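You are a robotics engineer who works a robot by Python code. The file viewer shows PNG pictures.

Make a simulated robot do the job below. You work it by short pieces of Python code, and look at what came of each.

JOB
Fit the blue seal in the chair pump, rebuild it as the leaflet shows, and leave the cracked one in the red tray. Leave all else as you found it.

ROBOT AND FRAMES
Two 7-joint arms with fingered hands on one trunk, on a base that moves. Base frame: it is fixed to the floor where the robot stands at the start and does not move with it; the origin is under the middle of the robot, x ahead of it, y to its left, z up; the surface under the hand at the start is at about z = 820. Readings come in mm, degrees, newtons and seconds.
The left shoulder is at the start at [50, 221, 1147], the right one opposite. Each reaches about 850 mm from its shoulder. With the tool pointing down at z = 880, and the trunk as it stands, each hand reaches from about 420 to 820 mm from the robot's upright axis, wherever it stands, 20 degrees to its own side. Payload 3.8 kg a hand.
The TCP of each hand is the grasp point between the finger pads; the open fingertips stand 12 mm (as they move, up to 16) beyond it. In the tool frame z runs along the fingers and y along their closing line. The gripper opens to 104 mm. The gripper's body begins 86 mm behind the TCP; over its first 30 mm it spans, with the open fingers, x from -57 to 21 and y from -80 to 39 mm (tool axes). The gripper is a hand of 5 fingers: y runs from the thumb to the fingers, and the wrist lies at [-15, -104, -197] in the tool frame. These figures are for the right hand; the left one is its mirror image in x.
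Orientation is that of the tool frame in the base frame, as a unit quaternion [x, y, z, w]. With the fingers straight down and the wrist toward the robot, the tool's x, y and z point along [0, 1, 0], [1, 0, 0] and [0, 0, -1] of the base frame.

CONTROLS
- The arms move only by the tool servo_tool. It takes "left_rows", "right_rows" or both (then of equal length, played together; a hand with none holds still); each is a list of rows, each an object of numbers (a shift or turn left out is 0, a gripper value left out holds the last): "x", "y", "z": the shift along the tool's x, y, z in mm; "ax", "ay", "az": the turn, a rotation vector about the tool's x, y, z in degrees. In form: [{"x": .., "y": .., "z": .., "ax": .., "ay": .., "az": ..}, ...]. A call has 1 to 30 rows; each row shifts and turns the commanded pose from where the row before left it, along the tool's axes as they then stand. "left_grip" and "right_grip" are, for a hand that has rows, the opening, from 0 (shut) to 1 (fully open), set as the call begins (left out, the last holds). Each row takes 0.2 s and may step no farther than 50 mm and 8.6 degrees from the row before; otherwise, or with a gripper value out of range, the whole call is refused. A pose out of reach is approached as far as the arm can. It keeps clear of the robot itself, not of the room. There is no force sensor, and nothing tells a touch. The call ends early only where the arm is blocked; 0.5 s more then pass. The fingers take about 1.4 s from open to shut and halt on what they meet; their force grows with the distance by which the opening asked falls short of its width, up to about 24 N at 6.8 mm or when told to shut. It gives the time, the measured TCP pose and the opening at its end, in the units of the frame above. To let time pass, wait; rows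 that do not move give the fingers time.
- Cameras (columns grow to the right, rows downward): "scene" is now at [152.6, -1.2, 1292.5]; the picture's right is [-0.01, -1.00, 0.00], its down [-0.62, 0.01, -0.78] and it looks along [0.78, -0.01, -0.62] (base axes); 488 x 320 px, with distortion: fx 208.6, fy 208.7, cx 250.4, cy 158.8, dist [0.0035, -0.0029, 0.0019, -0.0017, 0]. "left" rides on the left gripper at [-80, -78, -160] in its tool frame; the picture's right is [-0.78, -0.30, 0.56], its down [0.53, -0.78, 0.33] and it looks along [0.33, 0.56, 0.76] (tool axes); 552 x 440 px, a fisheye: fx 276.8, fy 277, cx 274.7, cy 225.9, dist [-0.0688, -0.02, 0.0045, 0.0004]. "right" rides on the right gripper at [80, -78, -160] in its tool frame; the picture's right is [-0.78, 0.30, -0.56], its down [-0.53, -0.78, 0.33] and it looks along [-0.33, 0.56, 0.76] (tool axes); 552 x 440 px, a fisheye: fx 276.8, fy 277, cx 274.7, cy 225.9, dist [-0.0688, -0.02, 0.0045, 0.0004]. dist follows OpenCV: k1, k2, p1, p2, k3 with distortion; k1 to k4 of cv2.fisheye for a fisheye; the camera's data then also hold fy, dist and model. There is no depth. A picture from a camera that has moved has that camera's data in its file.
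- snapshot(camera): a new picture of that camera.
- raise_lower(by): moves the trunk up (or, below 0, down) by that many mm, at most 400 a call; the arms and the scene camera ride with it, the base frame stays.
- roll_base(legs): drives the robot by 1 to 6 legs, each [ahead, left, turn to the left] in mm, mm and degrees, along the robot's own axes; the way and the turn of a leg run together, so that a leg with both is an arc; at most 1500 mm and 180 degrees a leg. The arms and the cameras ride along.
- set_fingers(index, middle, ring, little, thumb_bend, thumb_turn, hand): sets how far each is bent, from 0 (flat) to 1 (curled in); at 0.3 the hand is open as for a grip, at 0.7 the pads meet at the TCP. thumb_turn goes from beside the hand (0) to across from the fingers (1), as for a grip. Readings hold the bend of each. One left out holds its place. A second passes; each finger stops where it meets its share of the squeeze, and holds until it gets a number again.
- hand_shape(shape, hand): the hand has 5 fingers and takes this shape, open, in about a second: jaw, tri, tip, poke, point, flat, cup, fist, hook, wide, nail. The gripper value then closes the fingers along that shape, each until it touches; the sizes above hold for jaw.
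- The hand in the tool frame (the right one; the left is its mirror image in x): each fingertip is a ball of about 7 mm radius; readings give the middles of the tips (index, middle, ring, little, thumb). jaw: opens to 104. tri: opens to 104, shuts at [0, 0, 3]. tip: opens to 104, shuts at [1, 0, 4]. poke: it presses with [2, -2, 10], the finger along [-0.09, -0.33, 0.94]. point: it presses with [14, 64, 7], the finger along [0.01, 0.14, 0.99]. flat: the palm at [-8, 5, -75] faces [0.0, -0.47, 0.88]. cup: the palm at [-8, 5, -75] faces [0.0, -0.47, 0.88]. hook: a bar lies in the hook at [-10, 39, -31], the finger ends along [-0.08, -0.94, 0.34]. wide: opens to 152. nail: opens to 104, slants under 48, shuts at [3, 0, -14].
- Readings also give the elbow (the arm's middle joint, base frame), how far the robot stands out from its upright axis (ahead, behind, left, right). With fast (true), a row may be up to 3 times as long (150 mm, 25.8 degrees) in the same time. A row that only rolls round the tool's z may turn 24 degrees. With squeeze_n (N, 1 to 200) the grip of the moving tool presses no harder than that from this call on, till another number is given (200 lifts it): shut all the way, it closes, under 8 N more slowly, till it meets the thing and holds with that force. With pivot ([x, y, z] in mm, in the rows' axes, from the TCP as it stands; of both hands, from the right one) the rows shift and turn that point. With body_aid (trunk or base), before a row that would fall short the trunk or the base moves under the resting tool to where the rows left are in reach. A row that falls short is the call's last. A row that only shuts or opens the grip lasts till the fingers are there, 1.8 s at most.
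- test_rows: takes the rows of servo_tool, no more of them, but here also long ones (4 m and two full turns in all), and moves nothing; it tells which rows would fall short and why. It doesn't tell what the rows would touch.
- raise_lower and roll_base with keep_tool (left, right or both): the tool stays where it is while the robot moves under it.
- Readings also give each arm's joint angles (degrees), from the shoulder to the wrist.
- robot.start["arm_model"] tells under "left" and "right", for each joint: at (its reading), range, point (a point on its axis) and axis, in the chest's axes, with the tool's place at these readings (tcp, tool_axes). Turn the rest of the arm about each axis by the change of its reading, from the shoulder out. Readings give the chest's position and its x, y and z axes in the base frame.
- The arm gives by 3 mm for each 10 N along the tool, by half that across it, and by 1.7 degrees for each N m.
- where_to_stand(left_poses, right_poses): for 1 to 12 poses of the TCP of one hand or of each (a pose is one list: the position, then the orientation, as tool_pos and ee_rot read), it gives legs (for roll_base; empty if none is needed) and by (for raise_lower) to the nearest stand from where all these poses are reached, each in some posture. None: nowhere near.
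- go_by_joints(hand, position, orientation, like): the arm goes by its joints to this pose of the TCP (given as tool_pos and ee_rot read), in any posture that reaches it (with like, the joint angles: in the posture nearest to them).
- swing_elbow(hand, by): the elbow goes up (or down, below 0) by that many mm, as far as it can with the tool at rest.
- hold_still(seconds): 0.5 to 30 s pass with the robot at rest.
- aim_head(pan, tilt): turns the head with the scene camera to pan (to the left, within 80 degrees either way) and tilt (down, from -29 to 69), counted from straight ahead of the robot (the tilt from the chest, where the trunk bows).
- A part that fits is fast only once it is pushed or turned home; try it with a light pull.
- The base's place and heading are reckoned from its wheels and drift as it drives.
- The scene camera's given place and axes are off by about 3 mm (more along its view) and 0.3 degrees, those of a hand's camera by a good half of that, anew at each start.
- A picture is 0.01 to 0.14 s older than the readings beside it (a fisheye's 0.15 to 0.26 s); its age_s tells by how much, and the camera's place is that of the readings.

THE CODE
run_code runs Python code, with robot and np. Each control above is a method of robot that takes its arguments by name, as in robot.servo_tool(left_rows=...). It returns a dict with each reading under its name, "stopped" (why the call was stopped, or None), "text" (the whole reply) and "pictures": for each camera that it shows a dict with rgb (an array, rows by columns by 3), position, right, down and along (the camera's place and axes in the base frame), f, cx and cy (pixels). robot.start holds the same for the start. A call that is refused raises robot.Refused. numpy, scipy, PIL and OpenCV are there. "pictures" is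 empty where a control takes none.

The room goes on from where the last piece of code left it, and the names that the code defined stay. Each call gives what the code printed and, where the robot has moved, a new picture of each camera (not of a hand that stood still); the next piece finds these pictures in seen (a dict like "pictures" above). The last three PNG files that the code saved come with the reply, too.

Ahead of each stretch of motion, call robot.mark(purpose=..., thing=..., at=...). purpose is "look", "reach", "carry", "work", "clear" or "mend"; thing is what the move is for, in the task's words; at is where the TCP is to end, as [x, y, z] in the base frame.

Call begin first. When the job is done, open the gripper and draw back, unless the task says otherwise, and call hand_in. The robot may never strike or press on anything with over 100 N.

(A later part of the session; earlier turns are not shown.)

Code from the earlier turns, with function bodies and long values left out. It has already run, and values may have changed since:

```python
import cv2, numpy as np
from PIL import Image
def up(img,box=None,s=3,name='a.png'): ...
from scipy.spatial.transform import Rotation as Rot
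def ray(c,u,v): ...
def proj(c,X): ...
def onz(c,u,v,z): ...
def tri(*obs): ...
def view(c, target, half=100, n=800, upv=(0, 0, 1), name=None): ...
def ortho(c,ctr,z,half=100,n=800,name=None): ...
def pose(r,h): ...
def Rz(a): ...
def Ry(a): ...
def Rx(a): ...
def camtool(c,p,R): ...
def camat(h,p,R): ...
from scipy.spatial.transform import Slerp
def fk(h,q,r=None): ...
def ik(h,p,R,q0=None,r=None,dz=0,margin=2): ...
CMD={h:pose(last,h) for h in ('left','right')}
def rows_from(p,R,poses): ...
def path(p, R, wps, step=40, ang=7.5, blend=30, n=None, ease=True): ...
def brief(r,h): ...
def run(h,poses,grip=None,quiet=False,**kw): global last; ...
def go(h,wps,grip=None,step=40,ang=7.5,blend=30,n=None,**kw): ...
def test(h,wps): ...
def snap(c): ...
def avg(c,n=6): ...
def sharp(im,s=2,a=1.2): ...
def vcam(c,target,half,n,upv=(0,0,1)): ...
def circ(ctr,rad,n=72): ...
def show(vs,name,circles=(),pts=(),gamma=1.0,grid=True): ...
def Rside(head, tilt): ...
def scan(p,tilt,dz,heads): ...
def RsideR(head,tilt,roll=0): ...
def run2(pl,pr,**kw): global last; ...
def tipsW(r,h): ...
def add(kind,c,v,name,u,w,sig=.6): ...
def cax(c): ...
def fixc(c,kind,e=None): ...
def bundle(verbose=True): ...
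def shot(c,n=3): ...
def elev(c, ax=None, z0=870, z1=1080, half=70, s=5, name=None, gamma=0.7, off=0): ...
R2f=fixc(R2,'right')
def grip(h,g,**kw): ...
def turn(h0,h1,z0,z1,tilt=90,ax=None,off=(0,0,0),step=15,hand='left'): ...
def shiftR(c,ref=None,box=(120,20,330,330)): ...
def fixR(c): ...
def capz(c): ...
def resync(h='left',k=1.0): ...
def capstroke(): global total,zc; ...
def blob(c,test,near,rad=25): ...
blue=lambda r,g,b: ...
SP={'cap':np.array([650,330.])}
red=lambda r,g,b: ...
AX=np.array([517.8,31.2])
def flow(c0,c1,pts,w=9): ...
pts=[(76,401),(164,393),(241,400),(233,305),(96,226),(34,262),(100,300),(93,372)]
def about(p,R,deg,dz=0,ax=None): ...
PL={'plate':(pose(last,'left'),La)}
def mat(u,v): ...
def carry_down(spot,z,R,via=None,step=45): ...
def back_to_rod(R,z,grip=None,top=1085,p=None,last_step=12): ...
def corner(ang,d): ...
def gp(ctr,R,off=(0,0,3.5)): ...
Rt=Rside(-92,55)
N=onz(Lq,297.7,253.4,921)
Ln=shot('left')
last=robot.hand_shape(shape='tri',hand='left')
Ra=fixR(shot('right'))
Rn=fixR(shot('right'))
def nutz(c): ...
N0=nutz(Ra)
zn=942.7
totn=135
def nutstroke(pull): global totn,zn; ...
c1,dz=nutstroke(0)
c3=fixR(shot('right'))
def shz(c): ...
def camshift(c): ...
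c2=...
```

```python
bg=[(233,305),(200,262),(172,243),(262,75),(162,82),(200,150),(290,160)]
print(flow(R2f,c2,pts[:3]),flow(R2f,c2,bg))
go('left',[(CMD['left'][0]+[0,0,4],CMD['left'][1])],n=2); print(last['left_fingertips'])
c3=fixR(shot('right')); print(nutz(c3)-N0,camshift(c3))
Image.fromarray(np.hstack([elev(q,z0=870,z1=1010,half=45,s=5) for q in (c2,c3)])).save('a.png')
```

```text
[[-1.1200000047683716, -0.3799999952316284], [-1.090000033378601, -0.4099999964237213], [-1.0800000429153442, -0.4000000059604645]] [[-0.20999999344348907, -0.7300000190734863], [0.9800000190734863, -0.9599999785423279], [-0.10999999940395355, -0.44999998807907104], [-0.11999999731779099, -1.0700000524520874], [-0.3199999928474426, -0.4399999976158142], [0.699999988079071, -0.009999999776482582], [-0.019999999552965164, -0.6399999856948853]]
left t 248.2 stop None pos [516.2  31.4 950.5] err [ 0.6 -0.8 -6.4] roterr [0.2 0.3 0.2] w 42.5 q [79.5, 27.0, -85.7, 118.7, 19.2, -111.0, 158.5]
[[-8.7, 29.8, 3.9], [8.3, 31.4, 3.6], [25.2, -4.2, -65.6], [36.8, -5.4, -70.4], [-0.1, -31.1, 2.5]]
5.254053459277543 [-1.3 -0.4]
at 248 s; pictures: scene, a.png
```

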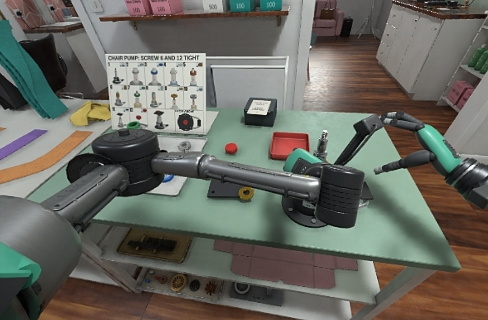

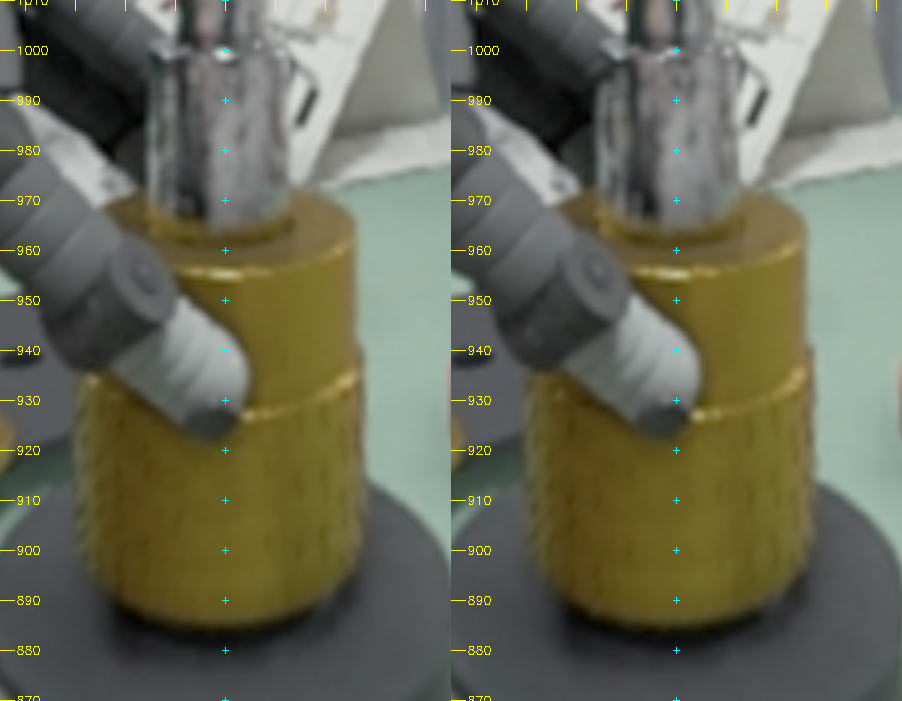

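```python
for k in range(2):
    c2,dz=nutstroke(4.0); print(camshift(c2))
    if dz-totn/180>1.6: break
Image.fromarray(np.hstack([elev(q,z0=870,z1=1010,half=45,s=5) for q in (c3,c2)])).save('a.png')
```

```text
left t 258.8 stop None pos [517.7  32.8 951.5] err [ 2.1  0.6 -2.2] roterr [-0.1 -0.3 -0.3] w 42.8 q [83.1, 27.5, -89.5, 119.1, 21.5, -109.2, 161.7]
945 6.16 pitch line 5.25 42.8
[-1.3 -0.6]
left t 269.2 stop None pos [514.9  30.6 953.8] err [-0.7 -1.6 -0.6] roterr [0.1 0.1 0.2] w 43.4 q [86.6, 27.3, -91.8, 119.2, 25.0, -109.0, 164.2]
1080 6.68 pitch line 6.0 43.4
[-1.2 -0.6]
at 269 s; pictures: scene, a.png
```

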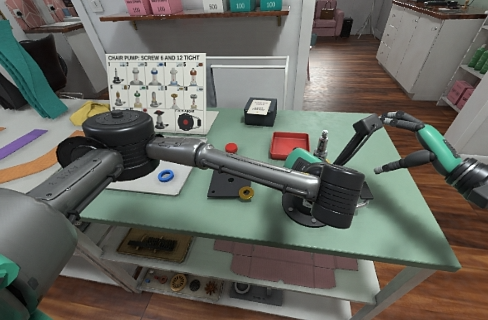

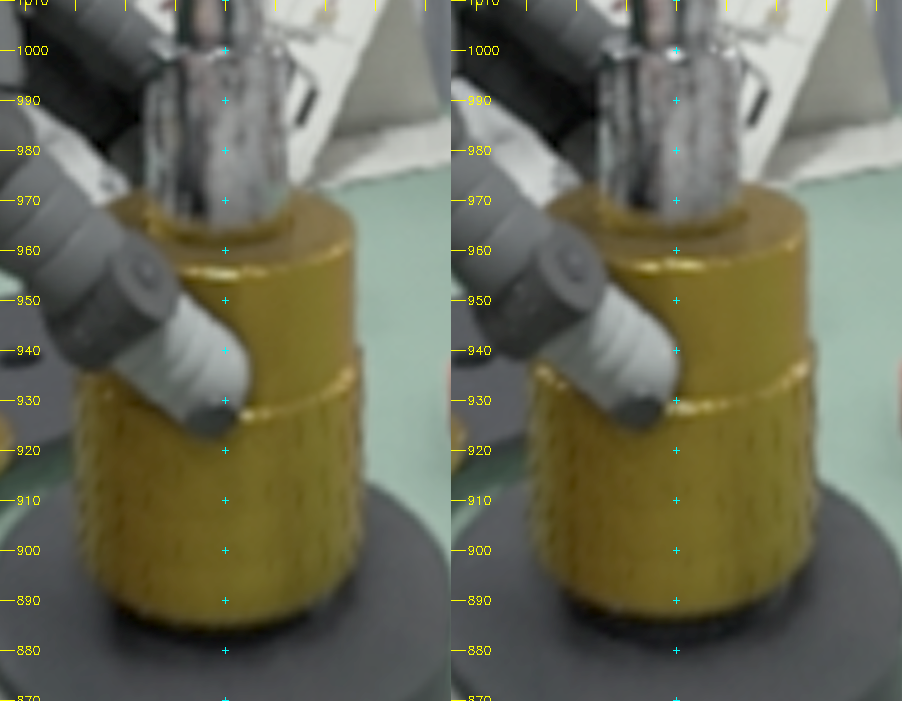

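```python
go('left',[(CMD['left'][0]+[0,0,5],CMD['left'][1])],n=2); print(last['left_fingertips'])
c3=fixR(shot('right')); print(nutz(c3)-N0,camshift(c3))
Image.fromarray(np.hstack([elev(q,z0=870,z1=1010,half=45,s=5) for q in (c2,c3)])).save('a.png')
```

```text
left t 269.7 stop None pos [514.9  31.3 952.7] err [-0.7 -0.9 -6.7] roterr [0.2 0.4 0. ] w 42.9 q [86.6, 27.2, -91.5, 119.1, 25.4, -109.2, 163.8]
[[-9.1, 31.6, 3.9], [10.3, 31.7, 4.4], [24.6, -4.2, -64.2], [37.2, -6.5, -70.5], [2.7, -29.9, 3.5]]
6.360445636677582 [-0.8 -0.3]
at 270 s; pictures: scene, a.png
```

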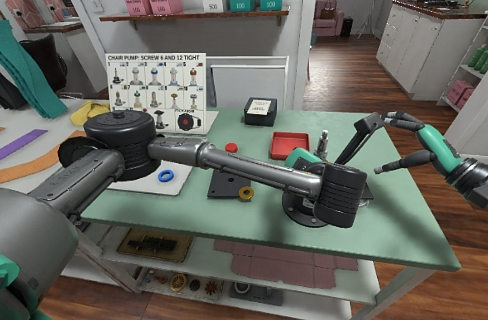

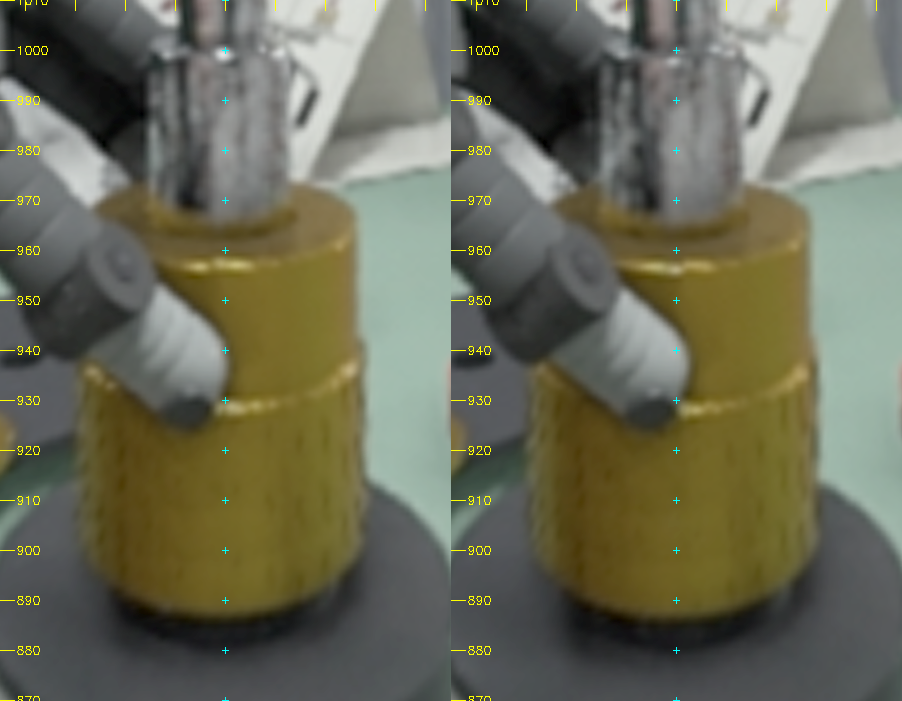

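```python
run('left',[(gp([*AX,zn],Rside(-25,45)),Rside(-25,45))],grip=.72,quiet=True)
run('left',turn(-25,-160,zn,zn,45,off=(0,0,3.5),step=8.45))
grip('left',0)
tt=turn(-160,-70,zn,zn+.5,45,off=(0,0,3.5),step=8.45)
tt=[(q+[0,0,6*np.clip((i-len(tt)+7)/6,0,1)],Q) for i,(q,Q) in enumerate(tt)]
run('left',tt); zn+=.5; totn+=90
last=robot.hold_still(seconds=.5); brief(last,'left')
c2=fixR(shot('right')); print(nutz(c2)-N0,camshift(c2))
Image.fromarray(np.hstack([elev(q,z0=870,z1=1010,half=45,s=5) for q in (c3,c2)])).save('a.png')
```

```text
left t 274.7 stop None pos [518.1  33.1 951.8] err [-2.   1.1  1.4] roterr [-0.   0.2  0.2] w 75.6 q [87.6, 24.7, -82.9, 54.1, 136.6, -83.2, -30.2]
left t 276.9 stop None pos [520.2  32.7 951.7] err [0.1 0.7 1.3] roterr [-0.   0.2  0.2] w 44.4 q [87.6, 24.6, -82.8, 53.9, 136.6, -83.2, -30.3]
 tips [[-7.7, 31.2, 4.1], [8.9, 31.4, 3.7], [24.0, -6.3, -63.2], [36.0, -8.3, -67.8], [0.1, -31.2, 3.4]] [0.51, 0.51, 1.0, 1.0, 0.55, 1.0]
 tipsW [[523.1, 0.5, 954.2], [534.5, 4.5, 942.8], [507.2, 61.2, 949.3]]
left t 279.8 stop None pos [516.3  34.9 959.6] err [-0.7  1.4  2.7] roterr [-0.2 -0.2  0.3] w 38.3 q [93.0, 54.5, -97.2, 126.5, 28.9, -53.0, 130.4]
left t 280.3 stop None pos [516.1  34.6 959.4] err [-0.9  1.1  2.5] roterr [-0.1 -0.2  0.2] w 38.3 q [93.0, 54.4, -97.2, 126.4, 28.9, -53.1, 130.4]
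0.4837989740915418 [-0.1  0. ]
at 280 s; pictures: scene, left, a.png
```

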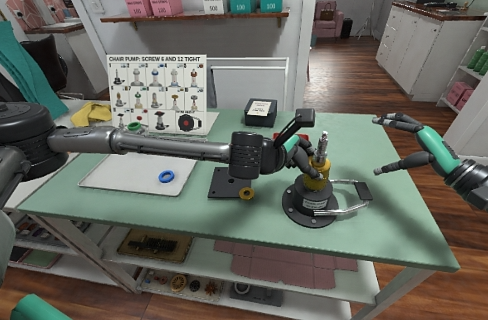

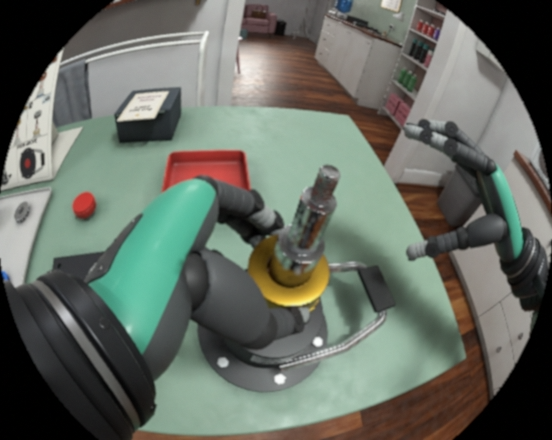

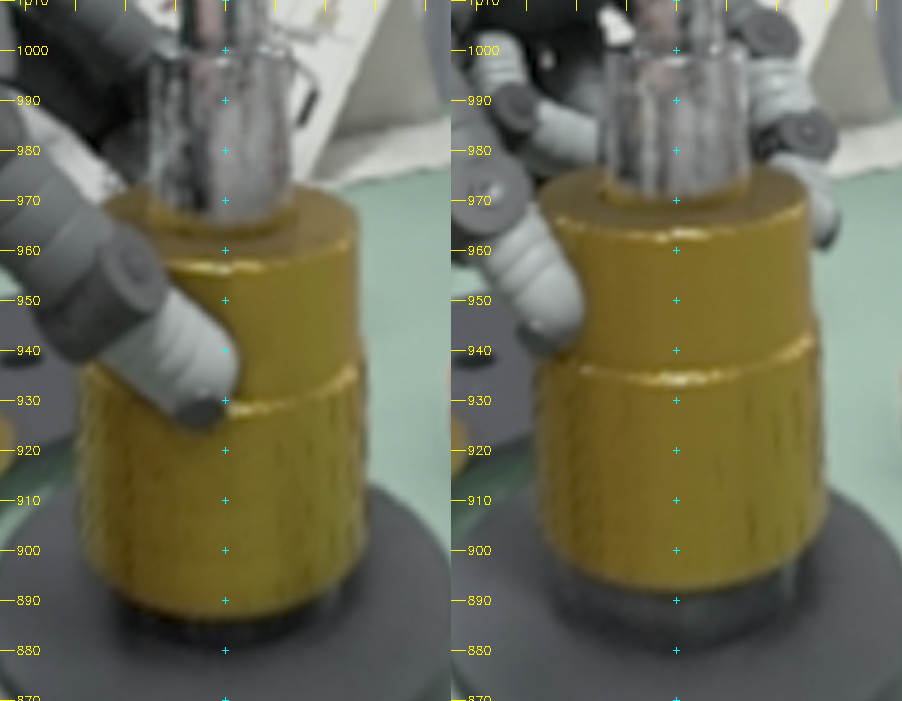

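```python
robot.mark(purpose="carry",thing="brass nut of the chair pump",at=[*SP['nut'],875])
p0,R0_=CMD['left']
ps=path(p0,R0_,[(p0+[.5,-.7,55],R0_)],step=10,ease=False); ps+=path(*ps[-1],[(p0+[.5,-.7,162],R0_)],step=22)
run('left',ps); print(last['left_fingertips'])
Rn=fixR(shot('right',5)); print(camshift(Rn)); elev(Rn,z0=870,z1=1140,half=70,s=4,name='a.png')
elev(Rn,z0=875,z1=975,half=50,s=10,name='b.png')
```

```text
left t 283.0 stop None pos [ 515.3   34.7 1120.1] err [-2.2  1.9  1.2] roterr [-0.1  0.2  0.2] w 37.8 q [110.7, 53.8, -85.4, 124.8, 60.2, -62.8, 116.6]
[[-9.6, 29.5, 4.6], [6.9, 28.8, 4.6], [25.0, -4.1, -66.5], [35.2, -6.3, -71.1], [-1.7, -28.0, 2.5]]
[-0.4 -0.1]
at 283 s; pictures: scene, left, a.png, b.png
```

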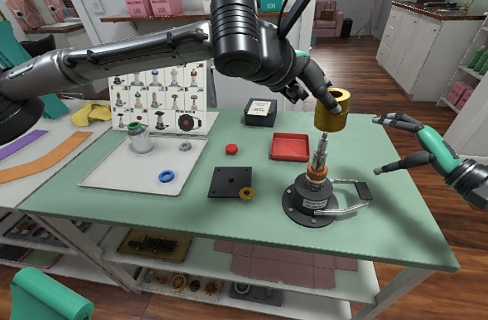

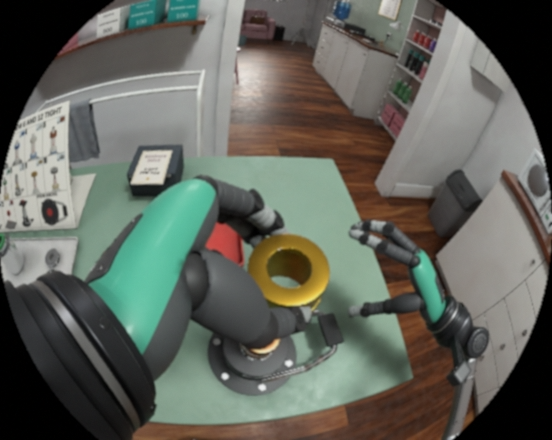

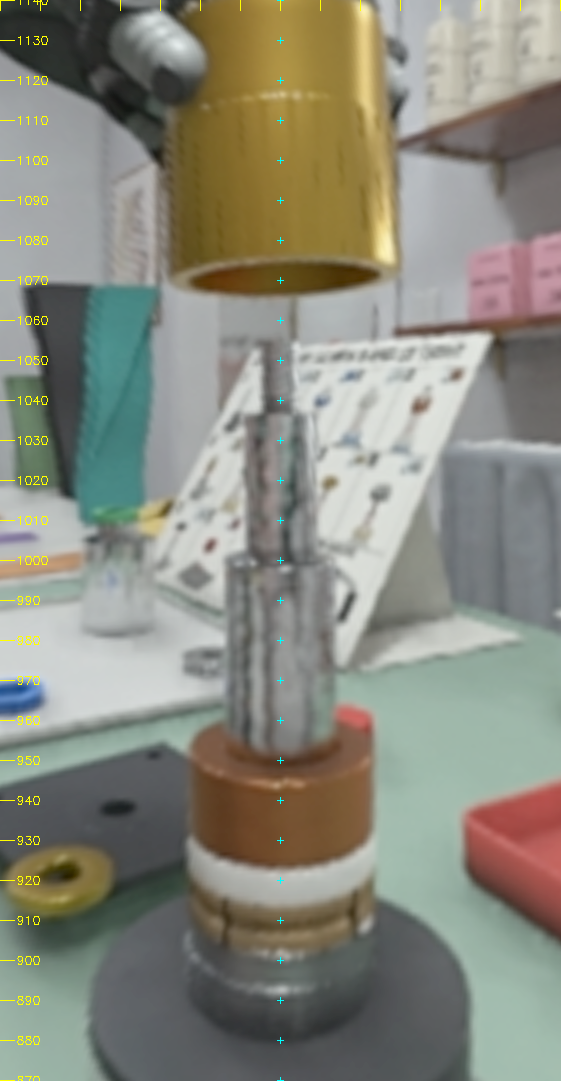

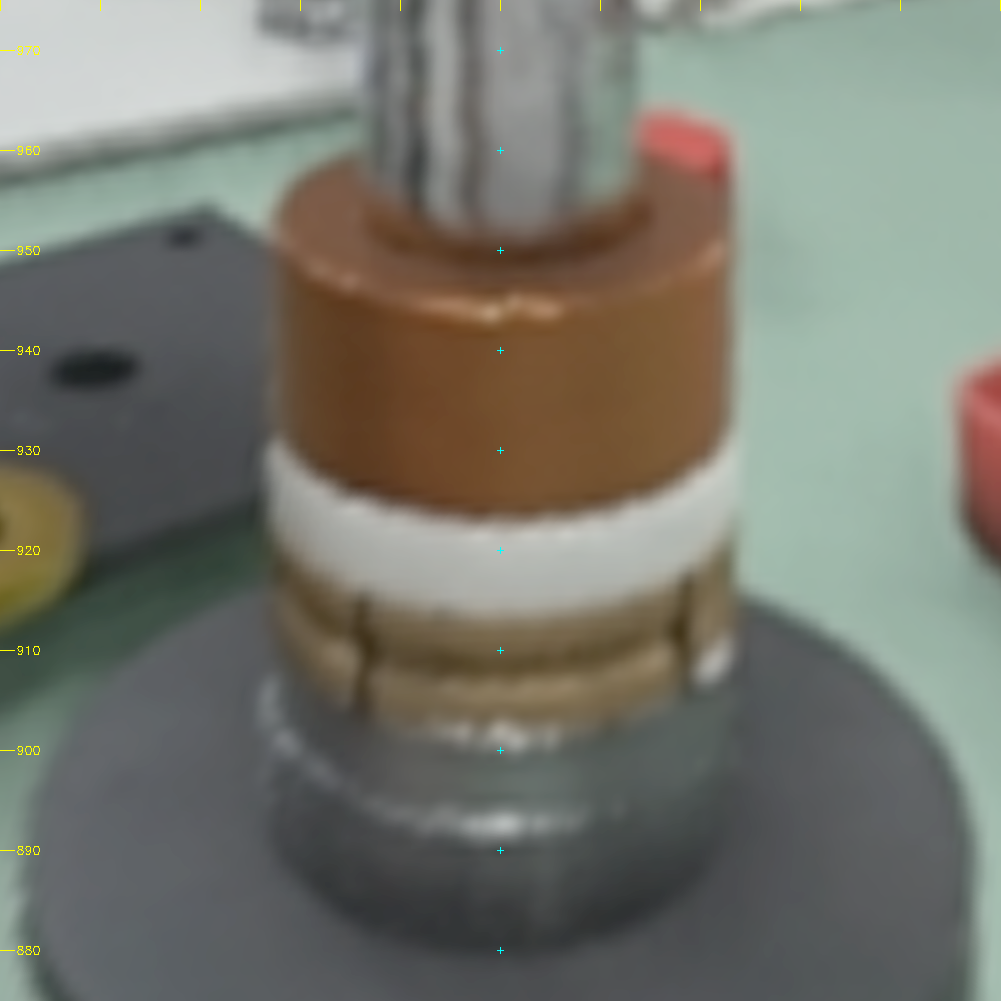

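```python
print(last['left_elbow'])
Rnut=Rside(-40,45); pt=gp([*SP['nut'],869.5],Rnut)
for q0 in (last['left_joint angles'],):
    print(ik('left',pt,Rnut,q0))
last=robot.swing_elbow(hand='left',by=-150); brief(last,'left'); print(last['left_elbow'])
carry_down(pt,pt[2]-1,Rnut,step=40); print(last['left_fingertips'])
La=shot('left')
robot.mark(purpose="clear",thing="brass nut of the chair pump",at=(pt+[-30,30,70]).tolist())
grip('left',.8)
Lb=shot('left'); PL['nut']=(CMD['left'],Lb)
up(np.hstack([La['rgb'][200:360,215:375],Lb['rgb'][200:360,215:375]]),None,4,'a.png')
```

```text
[239.2, 439.0, 1200.4]
(array([ 57. ,  99.7, -84.7,  76. ,   3. ,  18.1, 150.9]), np.float64(0.00576210154765271), np.float64(0.001892579294039896))
left t 284.5 stop None pos [ 517.    33.9 1121.8] err [-0.5  1.1  2.9] roterr [-0.1  0.1  0.2] w 37.7 q [68.0, 37.5, -39.7, 124.7, 45.3, -87.0, 97.7]
[268.2, 381.3, 1049.8]
left t 289.2 stop None pos [450.2 655.7 873.6] err [-3.2 -0.6  2.6] roterr [0.2 0.3 0. ] w 37.8 q [0.0, 43.6, 46.0, 77.0, 70.4, -58.5, 16.7]
[[-8.2, 28.7, 3.6], [9.0, 28.2, 3.1], [25.0, -4.1, -66.5], [35.2, -6.3, -71.1], [0.1, -28.9, 3.7]]
left t 290.7 stop None pos [450.3 655.9 873.2] err [-3.1 -0.4  2.2] roterr [0.2 0.3 0. ] w 83.6 q [0.1, 43.7, 45.9, 76.8, 70.4, -58.5, 16.7]
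 tips [[-6.8, 48.4, 3.7], [8.9, 48.7, 3.5], [25.2, -6.1, -56.5], [35.4, -7.7, -62.2], [0.5, -50.1, 3.2]] [0.38, 0.38, 0.96, 0.97, 0.37, 0.99]
 tipsW [[487.1, 688.2, 875.3], [478.6, 695.7, 864.4], [419.6, 616.3, 870.6]]
at 291 s; pictures: scene, left, a.png
```

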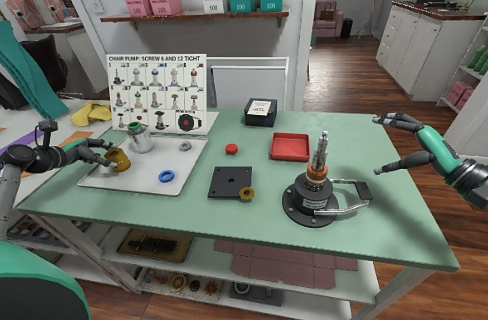

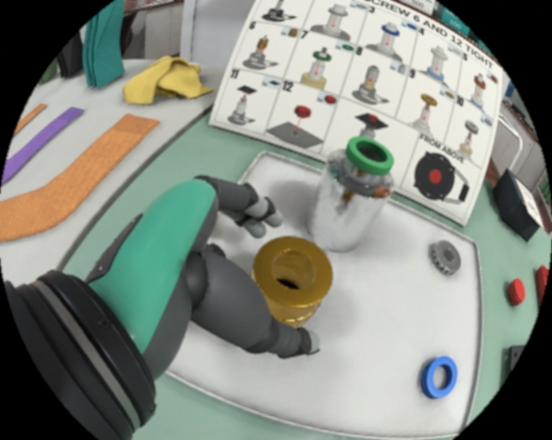

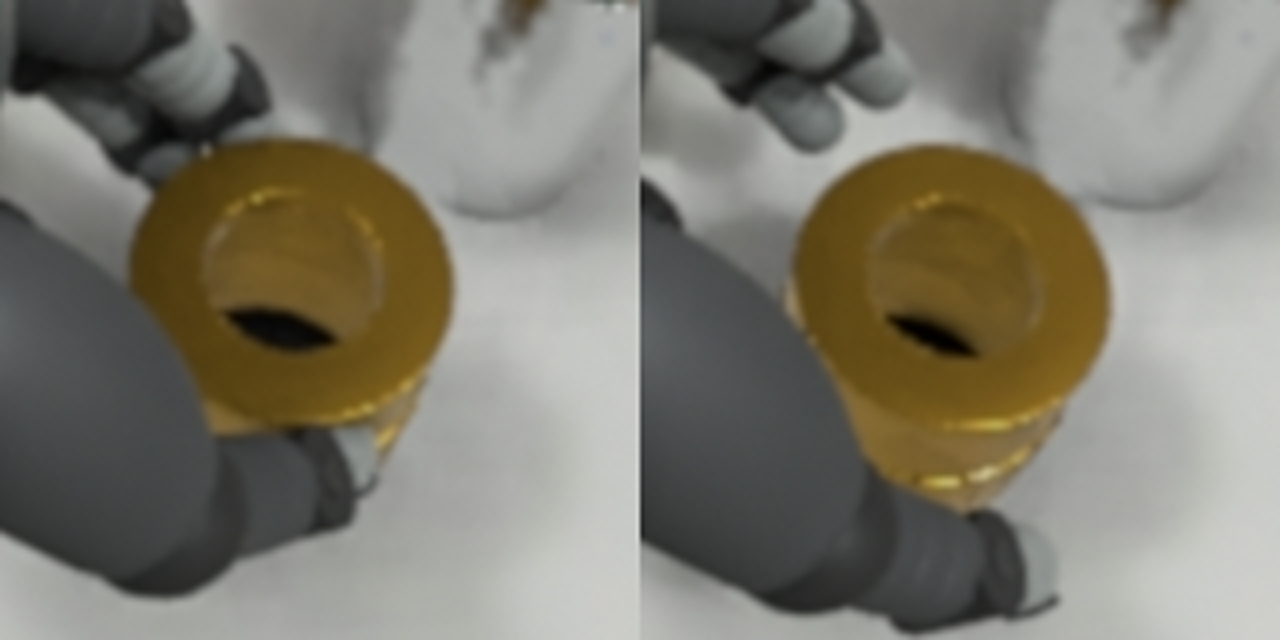

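```python
CMD['left']=(CMD['left'][0]+[-1,.8,1.3],CMD['left'][1])
def to_rod(ctr_z,R,grip,off=(0,0,3.5),lift=40,back=30,via_z=1005):
    p0,R0=CMD['left']; pg=gp([*AX,ctr_z],R,off); hd=R.apply([0,0,1.]); hd[2]=0; hd/=np.linalg.norm(hd)
    pre=pg-hd*60+[0,0,30]; p1=p0+R0.apply([0,0,-back])+[0,0,lift]
    mid=(p1+pre)/2; mid[2]=max(via_z,mid[2])
    ps=path(p0,R0,[(p1,R0),(mid,Slerp([0,1],Rot.concatenate([R0,R]))(.55)),(pre,R),(pg-hd*16+[0,0,8],R)],step=46,ang=8.2,blend=45)
    ps+=path(*ps[-1],[(pg,R)],step=7,ease=False)
    robot_ok=run('left',ps,grip=grip); return pg
def look(z,half=45,circles=(),name='a.png',hold=False):
    global last,Rn,Ln
    if hold: last=robot.hold_still(seconds=.5); brief(last,'left')
    Rn=fixR(shot('right')); Ln=shot('left'); print('camshift',camshift(Rn))
    vs=[vcam(Rn,[*AX,z],half,700),vcam(Ln,[*AX,z],half,700)]
    show(vs,name,circles=circles,pts=list(tipsW(last,'left')[[0,1,4] if last['left_shape']=='tri' else [0,4]]),gamma=.8); return vs
robot.mark(purpose="reach",thing="brown bush of the chair pump",at=gp([*AX,947],Rt).tolist())
pg=to_rod(947,Rt,.68,lift=55)
print(tipsW(last,'left')[[0,1,4]])
vs=look(945,50,[([*AX,954.5],23),([*AX,934.5],23.5)])
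```

```text
left t 295.1 stop None pos [520.4  33.3 951.4] err [2.5 0.1 1.5] roterr [ 0.2 -0.2  0.1] w 70.2 q [41.8, 33.8, -33.5, 116.8, 44.6, -71.4, 58.7]
[[562.2  23.7 952.6]
 [563.7  36.5 942.7]
 [477.1  32.6 949. ]]
camshift [-0.  -0.1]
at 295 s; pictures: scene, left, a.png
```

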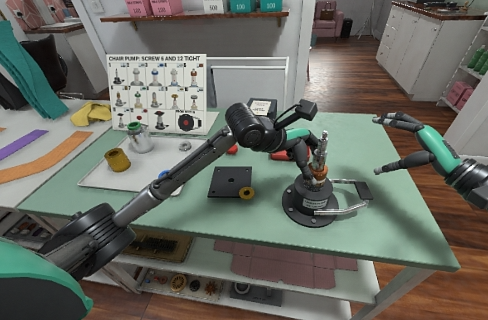

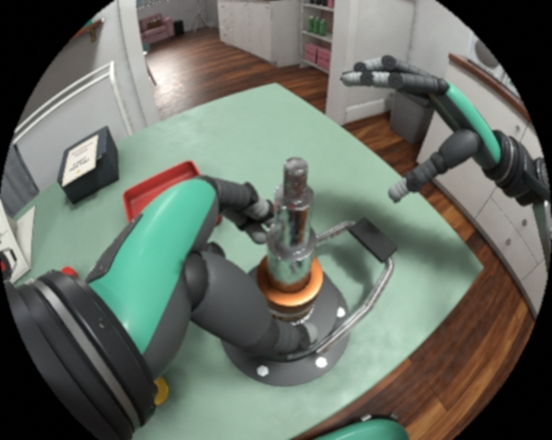

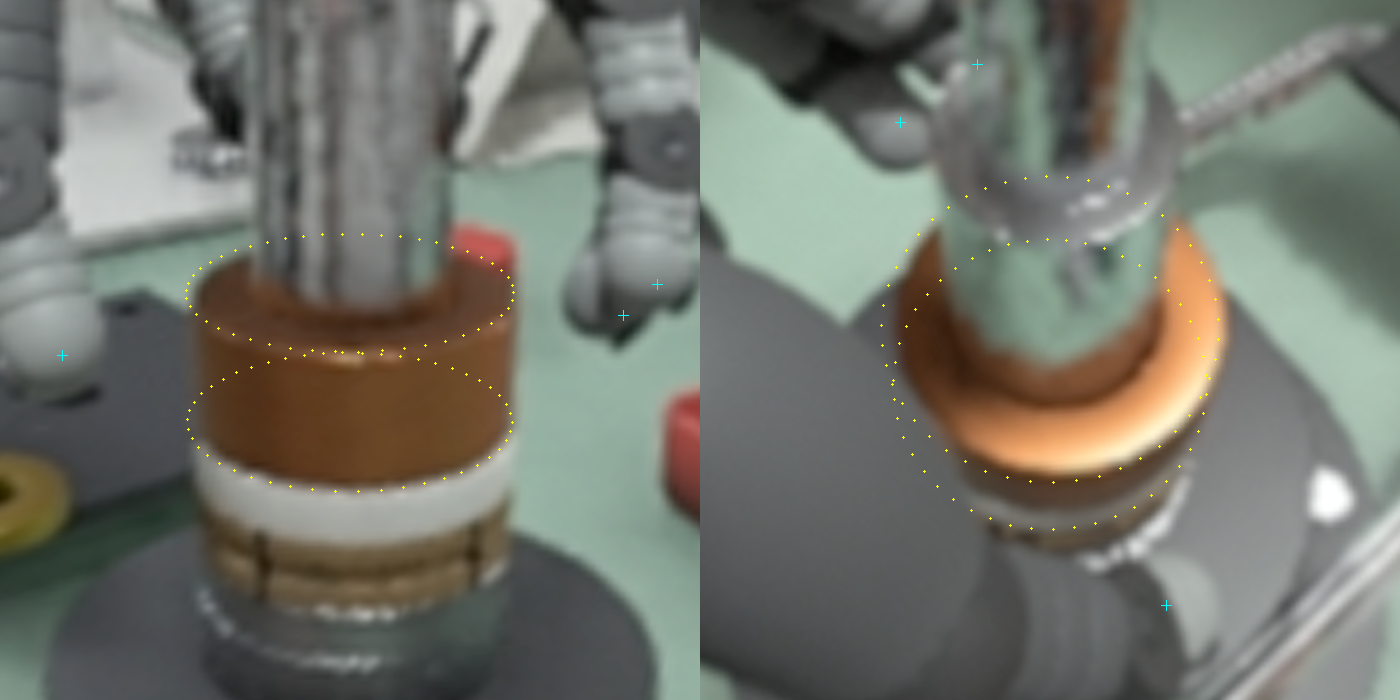

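```python
run('left',[(pg+[-1,0,-1.2],Rt)],grip=0,squeeze_n=18,quiet=True); grip('left',0)
robot.mark(purpose="carry",thing="brown bush of the chair pump",at=[*SP['bush'],839])
p0=CMD['left'][0]
go('left',[(p0+[0,0,16],Rt)],n=4); print(last['left_fingertips'])
vs=look(950,50)
```

```text
left t 296.7 stop None pos [518.2  32.5 950.1] err [ 1.3 -0.7  1.4] roterr [ 0.2 -0.2  0.1] w 40.8 q [41.5, 33.9, -33.5, 117.1, 44.4, -71.4, 58.9]
 tips [[-10.2, 26.8, 3.4], [9.5, 26.5, 4.3], [25.3, -6.9, -56.4], [36.7, -7.8, -63.8], [-0.1, -27.7, 3.9]] [0.55, 0.55, 0.96, 0.97, 0.54, 1.0]
 tipsW [[544.6, 21.3, 953.2], [544.9, 37.0, 941.2], [490.4, 31.1, 946.9]]
left t 298.0 stop None pos [517.5  34.7 966.3] err [0.6 1.5 1.6] roterr [ 0.3 -0.1  0.1] w 36.9 q [43.2, 33.6, -32.8, 117.6, 45.6, -73.6, 59.3]
[[-9.2, 26.0, 4.0], [9.2, 25.9, 3.2], [24.8, -6.5, -65.8], [37.0, -5.8, -70.2], [0.9, -26.4, 3.6]]
camshift [-0.3 -0.1]
at 298 s; pictures: scene, left, a.png
```

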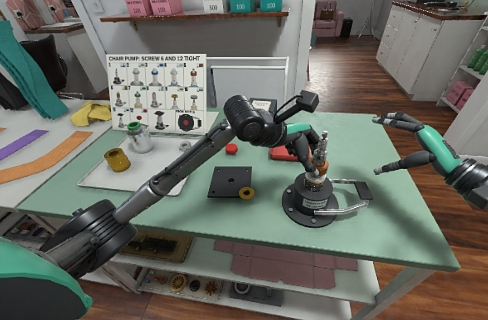

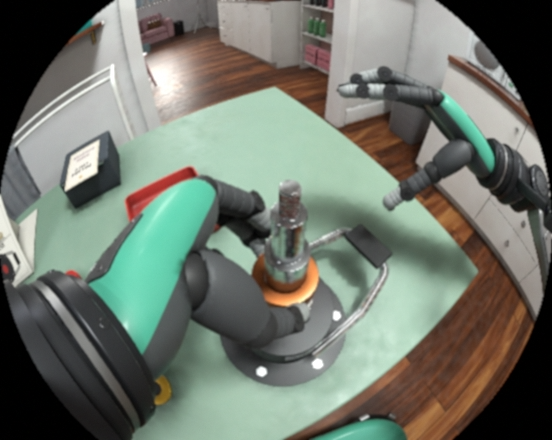

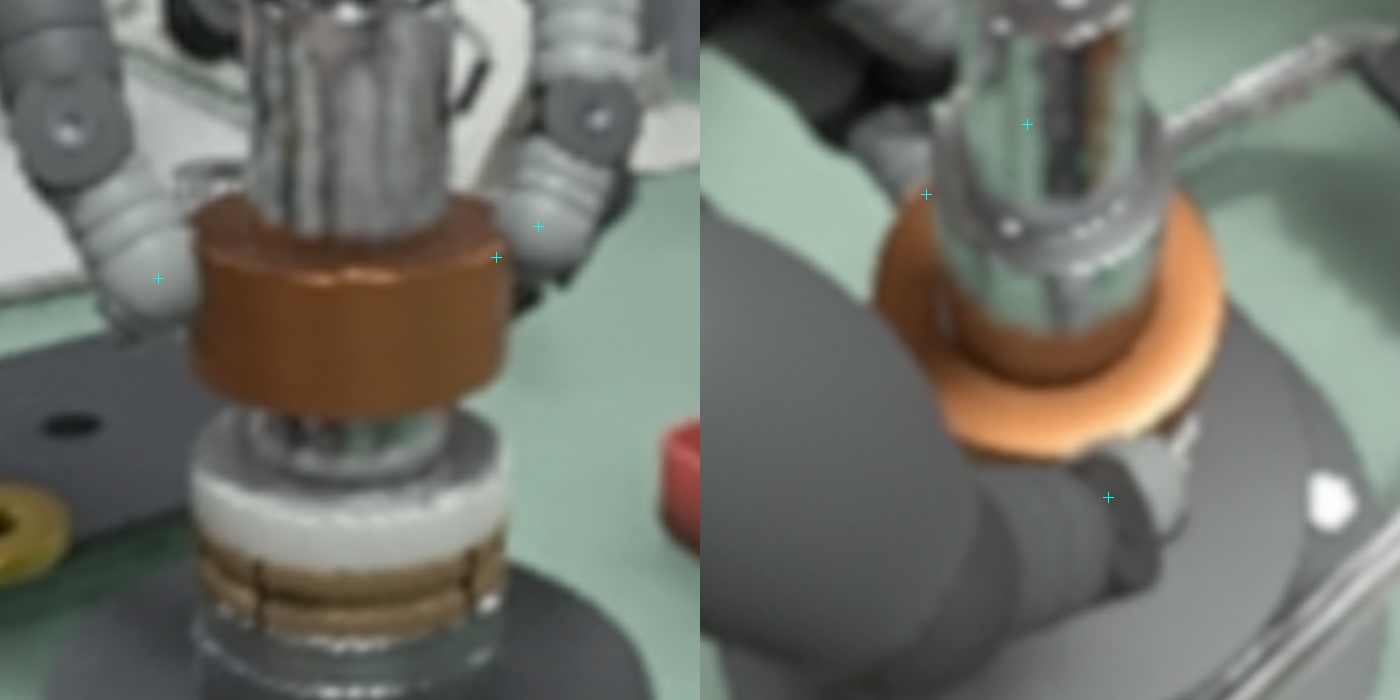

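```python
ps=path(*CMD['left'],[(p0+[0,0,70],Rt)],step=11,ease=False); ps+=path(*ps[-1],[(p0+[0,0,135],Rt)],step=22)
run('left',ps); print(last['left_fingertips'])
vs=look(1070,45)
```

```text
left t 300.4 stop None pos [ 517.7   34.3 1084.7] err [0.8 1.1 1. ] roterr [ 0.3 -0.1  0.1] w 37.0 q [59.7, 28.9, -29.3, 115.4, 53.4, -88.6, 62.7]
[[-9.2, 26.0, 4.0], [8.0, 26.3, 3.7], [25.5, -4.4, -65.5], [37.0, -5.8, -70.2], [1.3, -27.7, 3.5]]
camshift [-0.2 -0.1]
at 300 s; pictures: scene, left, a.png
```

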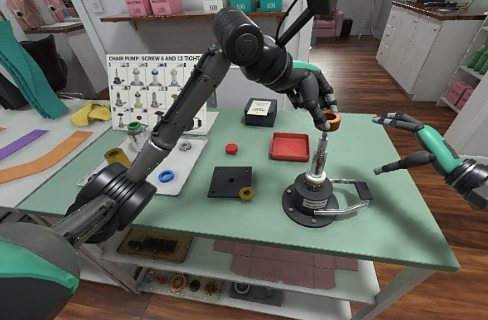

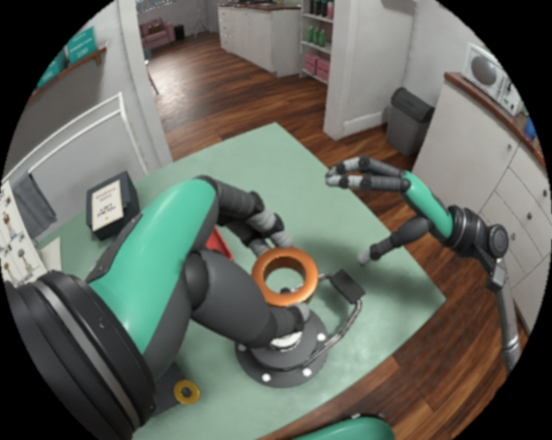

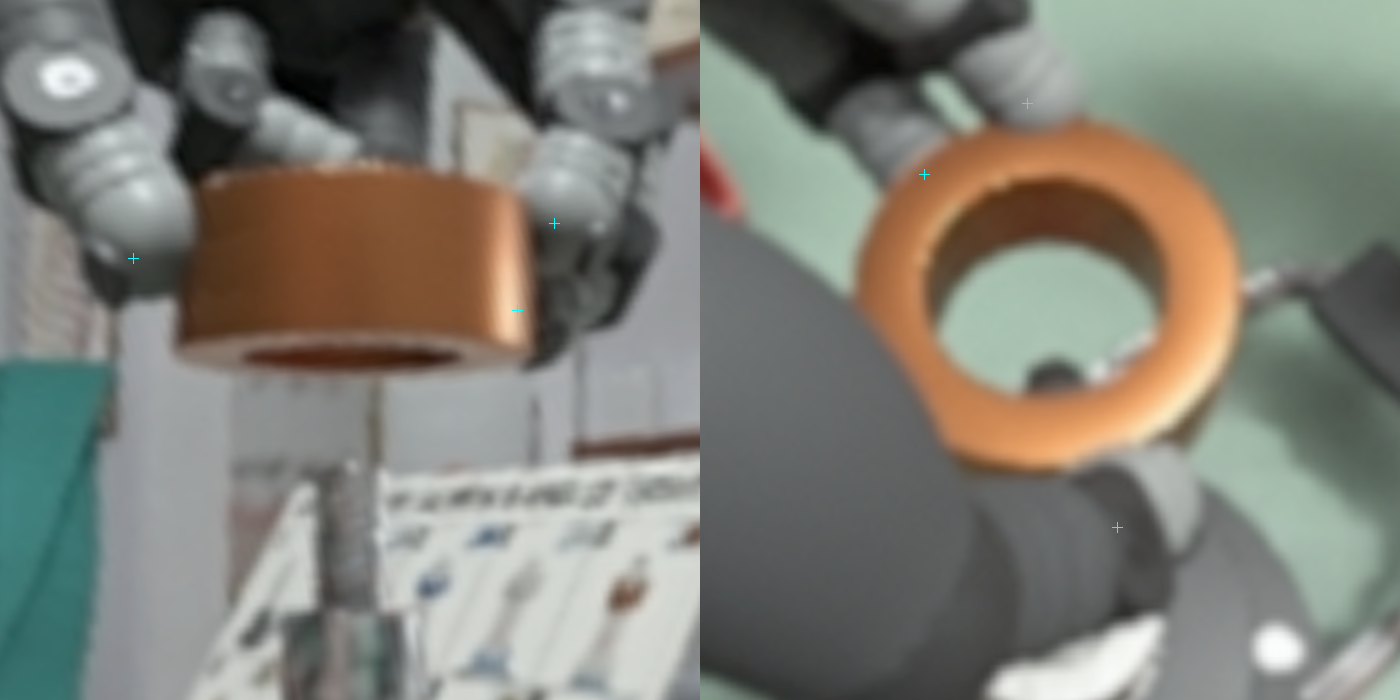

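```python
Rb2=Rside(-45,55); pt=gp([*SP['bush'],836],Rb2); print(pt)
carry_down(pt,838.3,Rb2); print(last['left_fingertips'])
La=shot('left')
robot.mark(purpose="clear",thing="brown bush of the chair pump",at=(pt+[-20,20,70]).tolist())
grip('left',.66)
Lb=shot('left'); PL['bush']=(CMD['left'],Lb)
up(np.hstack([La['rgb'][200:360,215:375],Lb['rgb'][200:360,215:375]]),None,4,'a.png')
```

```text
[503.8 554.9 838.9]
left t 304.5 stop None pos [503.5 552.6 848.9] err [-0.3 -2.3 10.6] roterr [3.4 0.3 0.5] w 36.5 q [1.5, 40.2, 30.9, 92.4, 49.2, -57.2, 32.2]
[[-9.4, 25.5, 4.2], [8.1, 24.5, 3.1], [25.5, -4.4, -65.5], [36.6, -5.8, -69.9], [-0.8, -27.3, 3.4]]
left t 306.2 stop None pos [502.4 555.2 841.1] err [-1.4  0.3  2.8] roterr [ 0.6 -0.   0.2] w 69.0 q [1.9, 39.7, 31.4, 90.3, 52.2, -57.0, 30.4]
 tips [[-8.4, 40.8, 3.6], [8.1, 41.5, 3.6], [25.0, -7.6, -55.9], [35.9, -7.3, -57.9], [0.2, -42.3, 3.2]] [0.44, 0.44, 0.96, 0.93, 0.43, 0.99]
 tipsW [[537.5, 577.8, 843.2], [528.4, 587.9, 833.8], [473.8, 524.1, 838.0]]
at 306 s; pictures: scene, left, a.png
```

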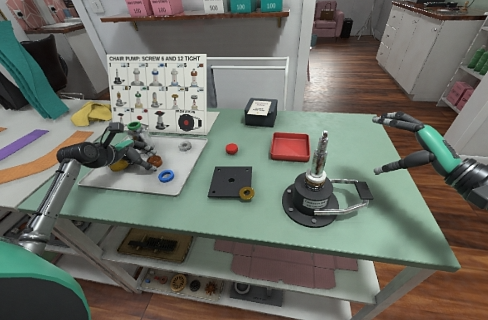

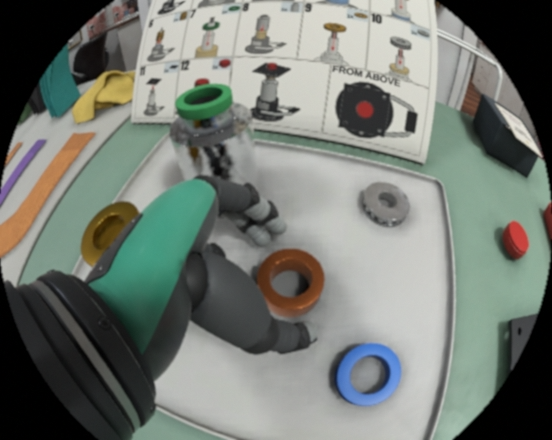

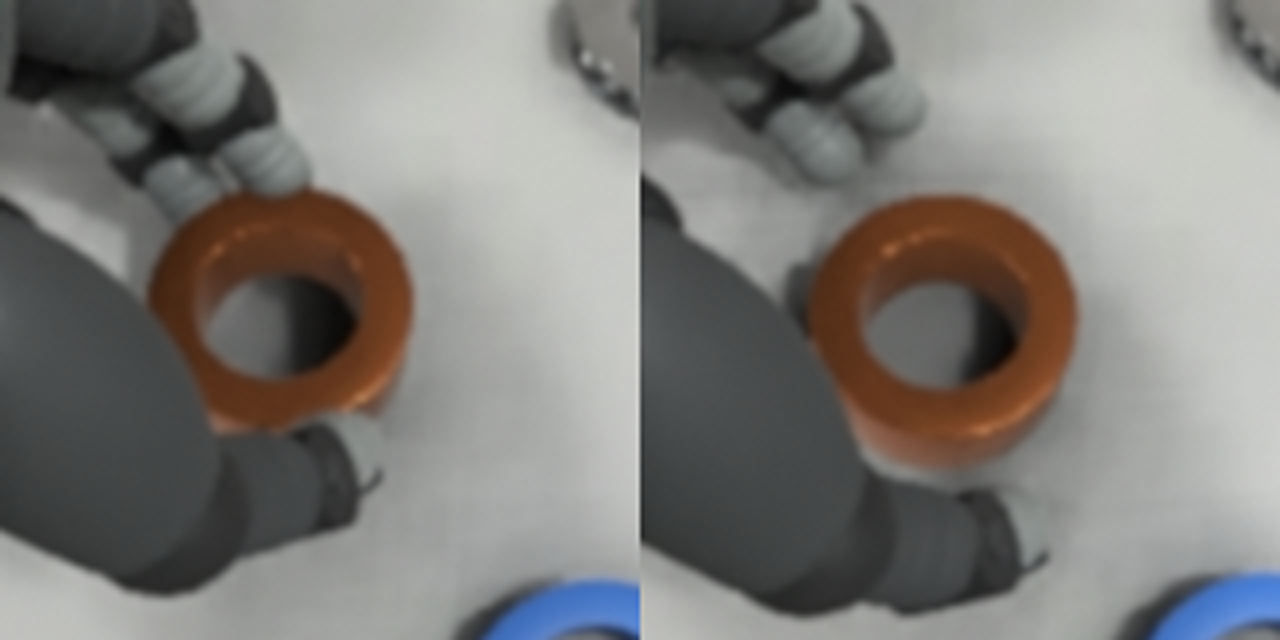

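```python
p0,R0_=CMD['left']
go('left',[(p0+[0,0,85],R0_)],step=28)
Ln=shot('left'); Sn=shot('scene')
Nn=onz(PL['nut'][1],293,271.5,887); Bn=onz(Lb,291,278.5,843.5); print(Nn,Bn)
show([vcam(Sn,[480,600,850],130,700),vcam(Ln,[480,600,850],130,700)],'a.png',circles=[(Nn,27.5),(Nn-[0,0,63.5],29),(Bn,23),(N+[0,0,8],21)])
```

```text
left t 308.0 stop None pos [503.  553.9 924.1] err [-0.8 -1.   0.8] roterr [-0.1  0.  -0. ] w 69.0 q [4.3, 45.6, 34.7, 95.9, 54.1, -67.2, 36.5]
[451.3 650.2 887. ] [502.4 548.  843.5]
at 308 s; pictures: scene, left, a.png
```

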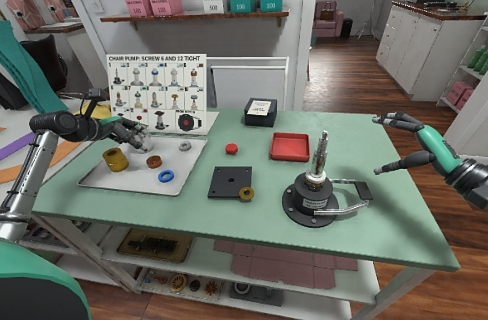

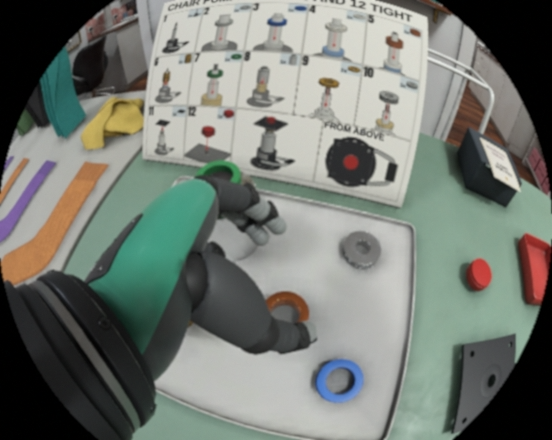

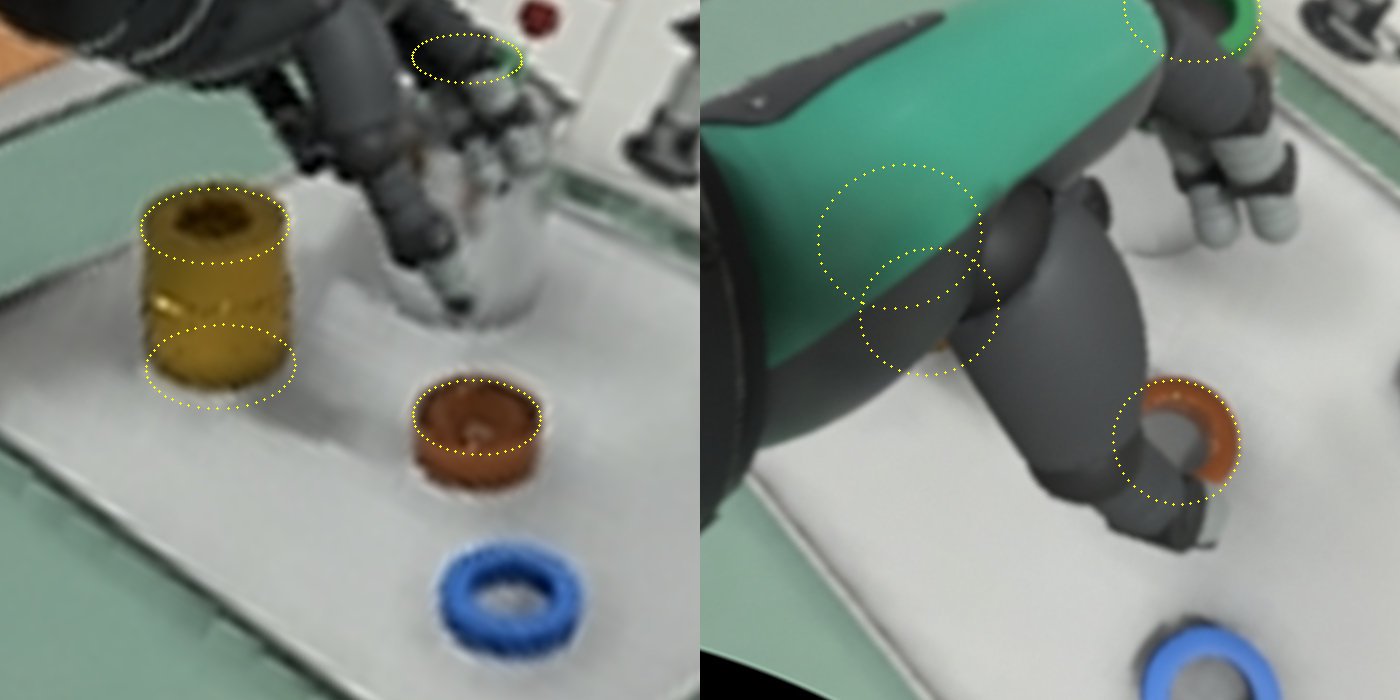

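```python
SP['nut']=Nn[:2].copy(); SP['bush']=Bn[:2].copy()
print('cap',tri(*[blob(q,red,[650,330,837],14) for q in (Ln,Sn,PL['plate_rel'][1])]))
print('blue',tri(*[blob(q,blue,[464,468,829],42) for q in (Ln,Sn,Lb,PL['nut'][1])]))
CMD['left']=(CMD['left'][0]+[0,0,1.0],CMD['left'][1])
pg=gp([*AX,931.5],Rt,(0,0,3.2))
robot.mark(purpose="reach",thing="white ring of the chair pump",at=pg.tolist())
p0,R0_=CMD['left']
run('left',path(p0,R0_,[([510,330,975],Rside(-70,55)),(pg+[0,62,32],Rt)],step=46,blend=60))
last=robot.hand_shape(shape='tip',hand='left')
ps=path(*CMD['left'],[(pg+[0,14,7],Rt)],step=20,ease=False); ps+=path(*ps[-1],[(pg,Rt)],step=6,ease=False)
run('left',ps,grip=.62); print(tipsW(last,'left')[[0,4]])
vs=look(931,50,[([*AX,934.5],23.5),([*AX,926.5],23.5)],hold=True)
```

```text
cap (array([649.9, 329.1, 837. ]), [[0.2, -0.2], [-0.1, -0.4], [0.9, 1.1]])
blue (array([464.6, 470.2, 830.2]), [[0.0, 0.1], [0.1, -0.0], [-0.5, 0.3], [0.2, -0.2]])
left t 310.9 stop None pos [516.7  95.4 965.6] err [-1.2  0.4 -0.5] roterr [ 0. -0. -0.] w 69.0 q [34.4, 34.4, -18.7, 118.7, 50.6, -76.7, 48.4]
left t 313.6 stop None pos [517.   33.8 932.8] err [-0.9  0.8 -1.3] roterr [0.2 0.2 0.2] w 65.9 q [35.0, 27.5, -27.6, 116.4, 40.2, -73.9, 52.6]
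[[556.   31.  929.5]
 [477.   33.6 930.2]]
left t 314.1 stop None pos [517.7  34.  932.6] err [-0.2  1.  -1.5] roterr [0.2 0.1 0. ] w 65.9 q [34.9, 27.5, -27.6, 116.5, 40.1, -73.9, 52.7]
camshift [-0.  -0.1]
at 314 s; pictures: scene, left, a.png
```

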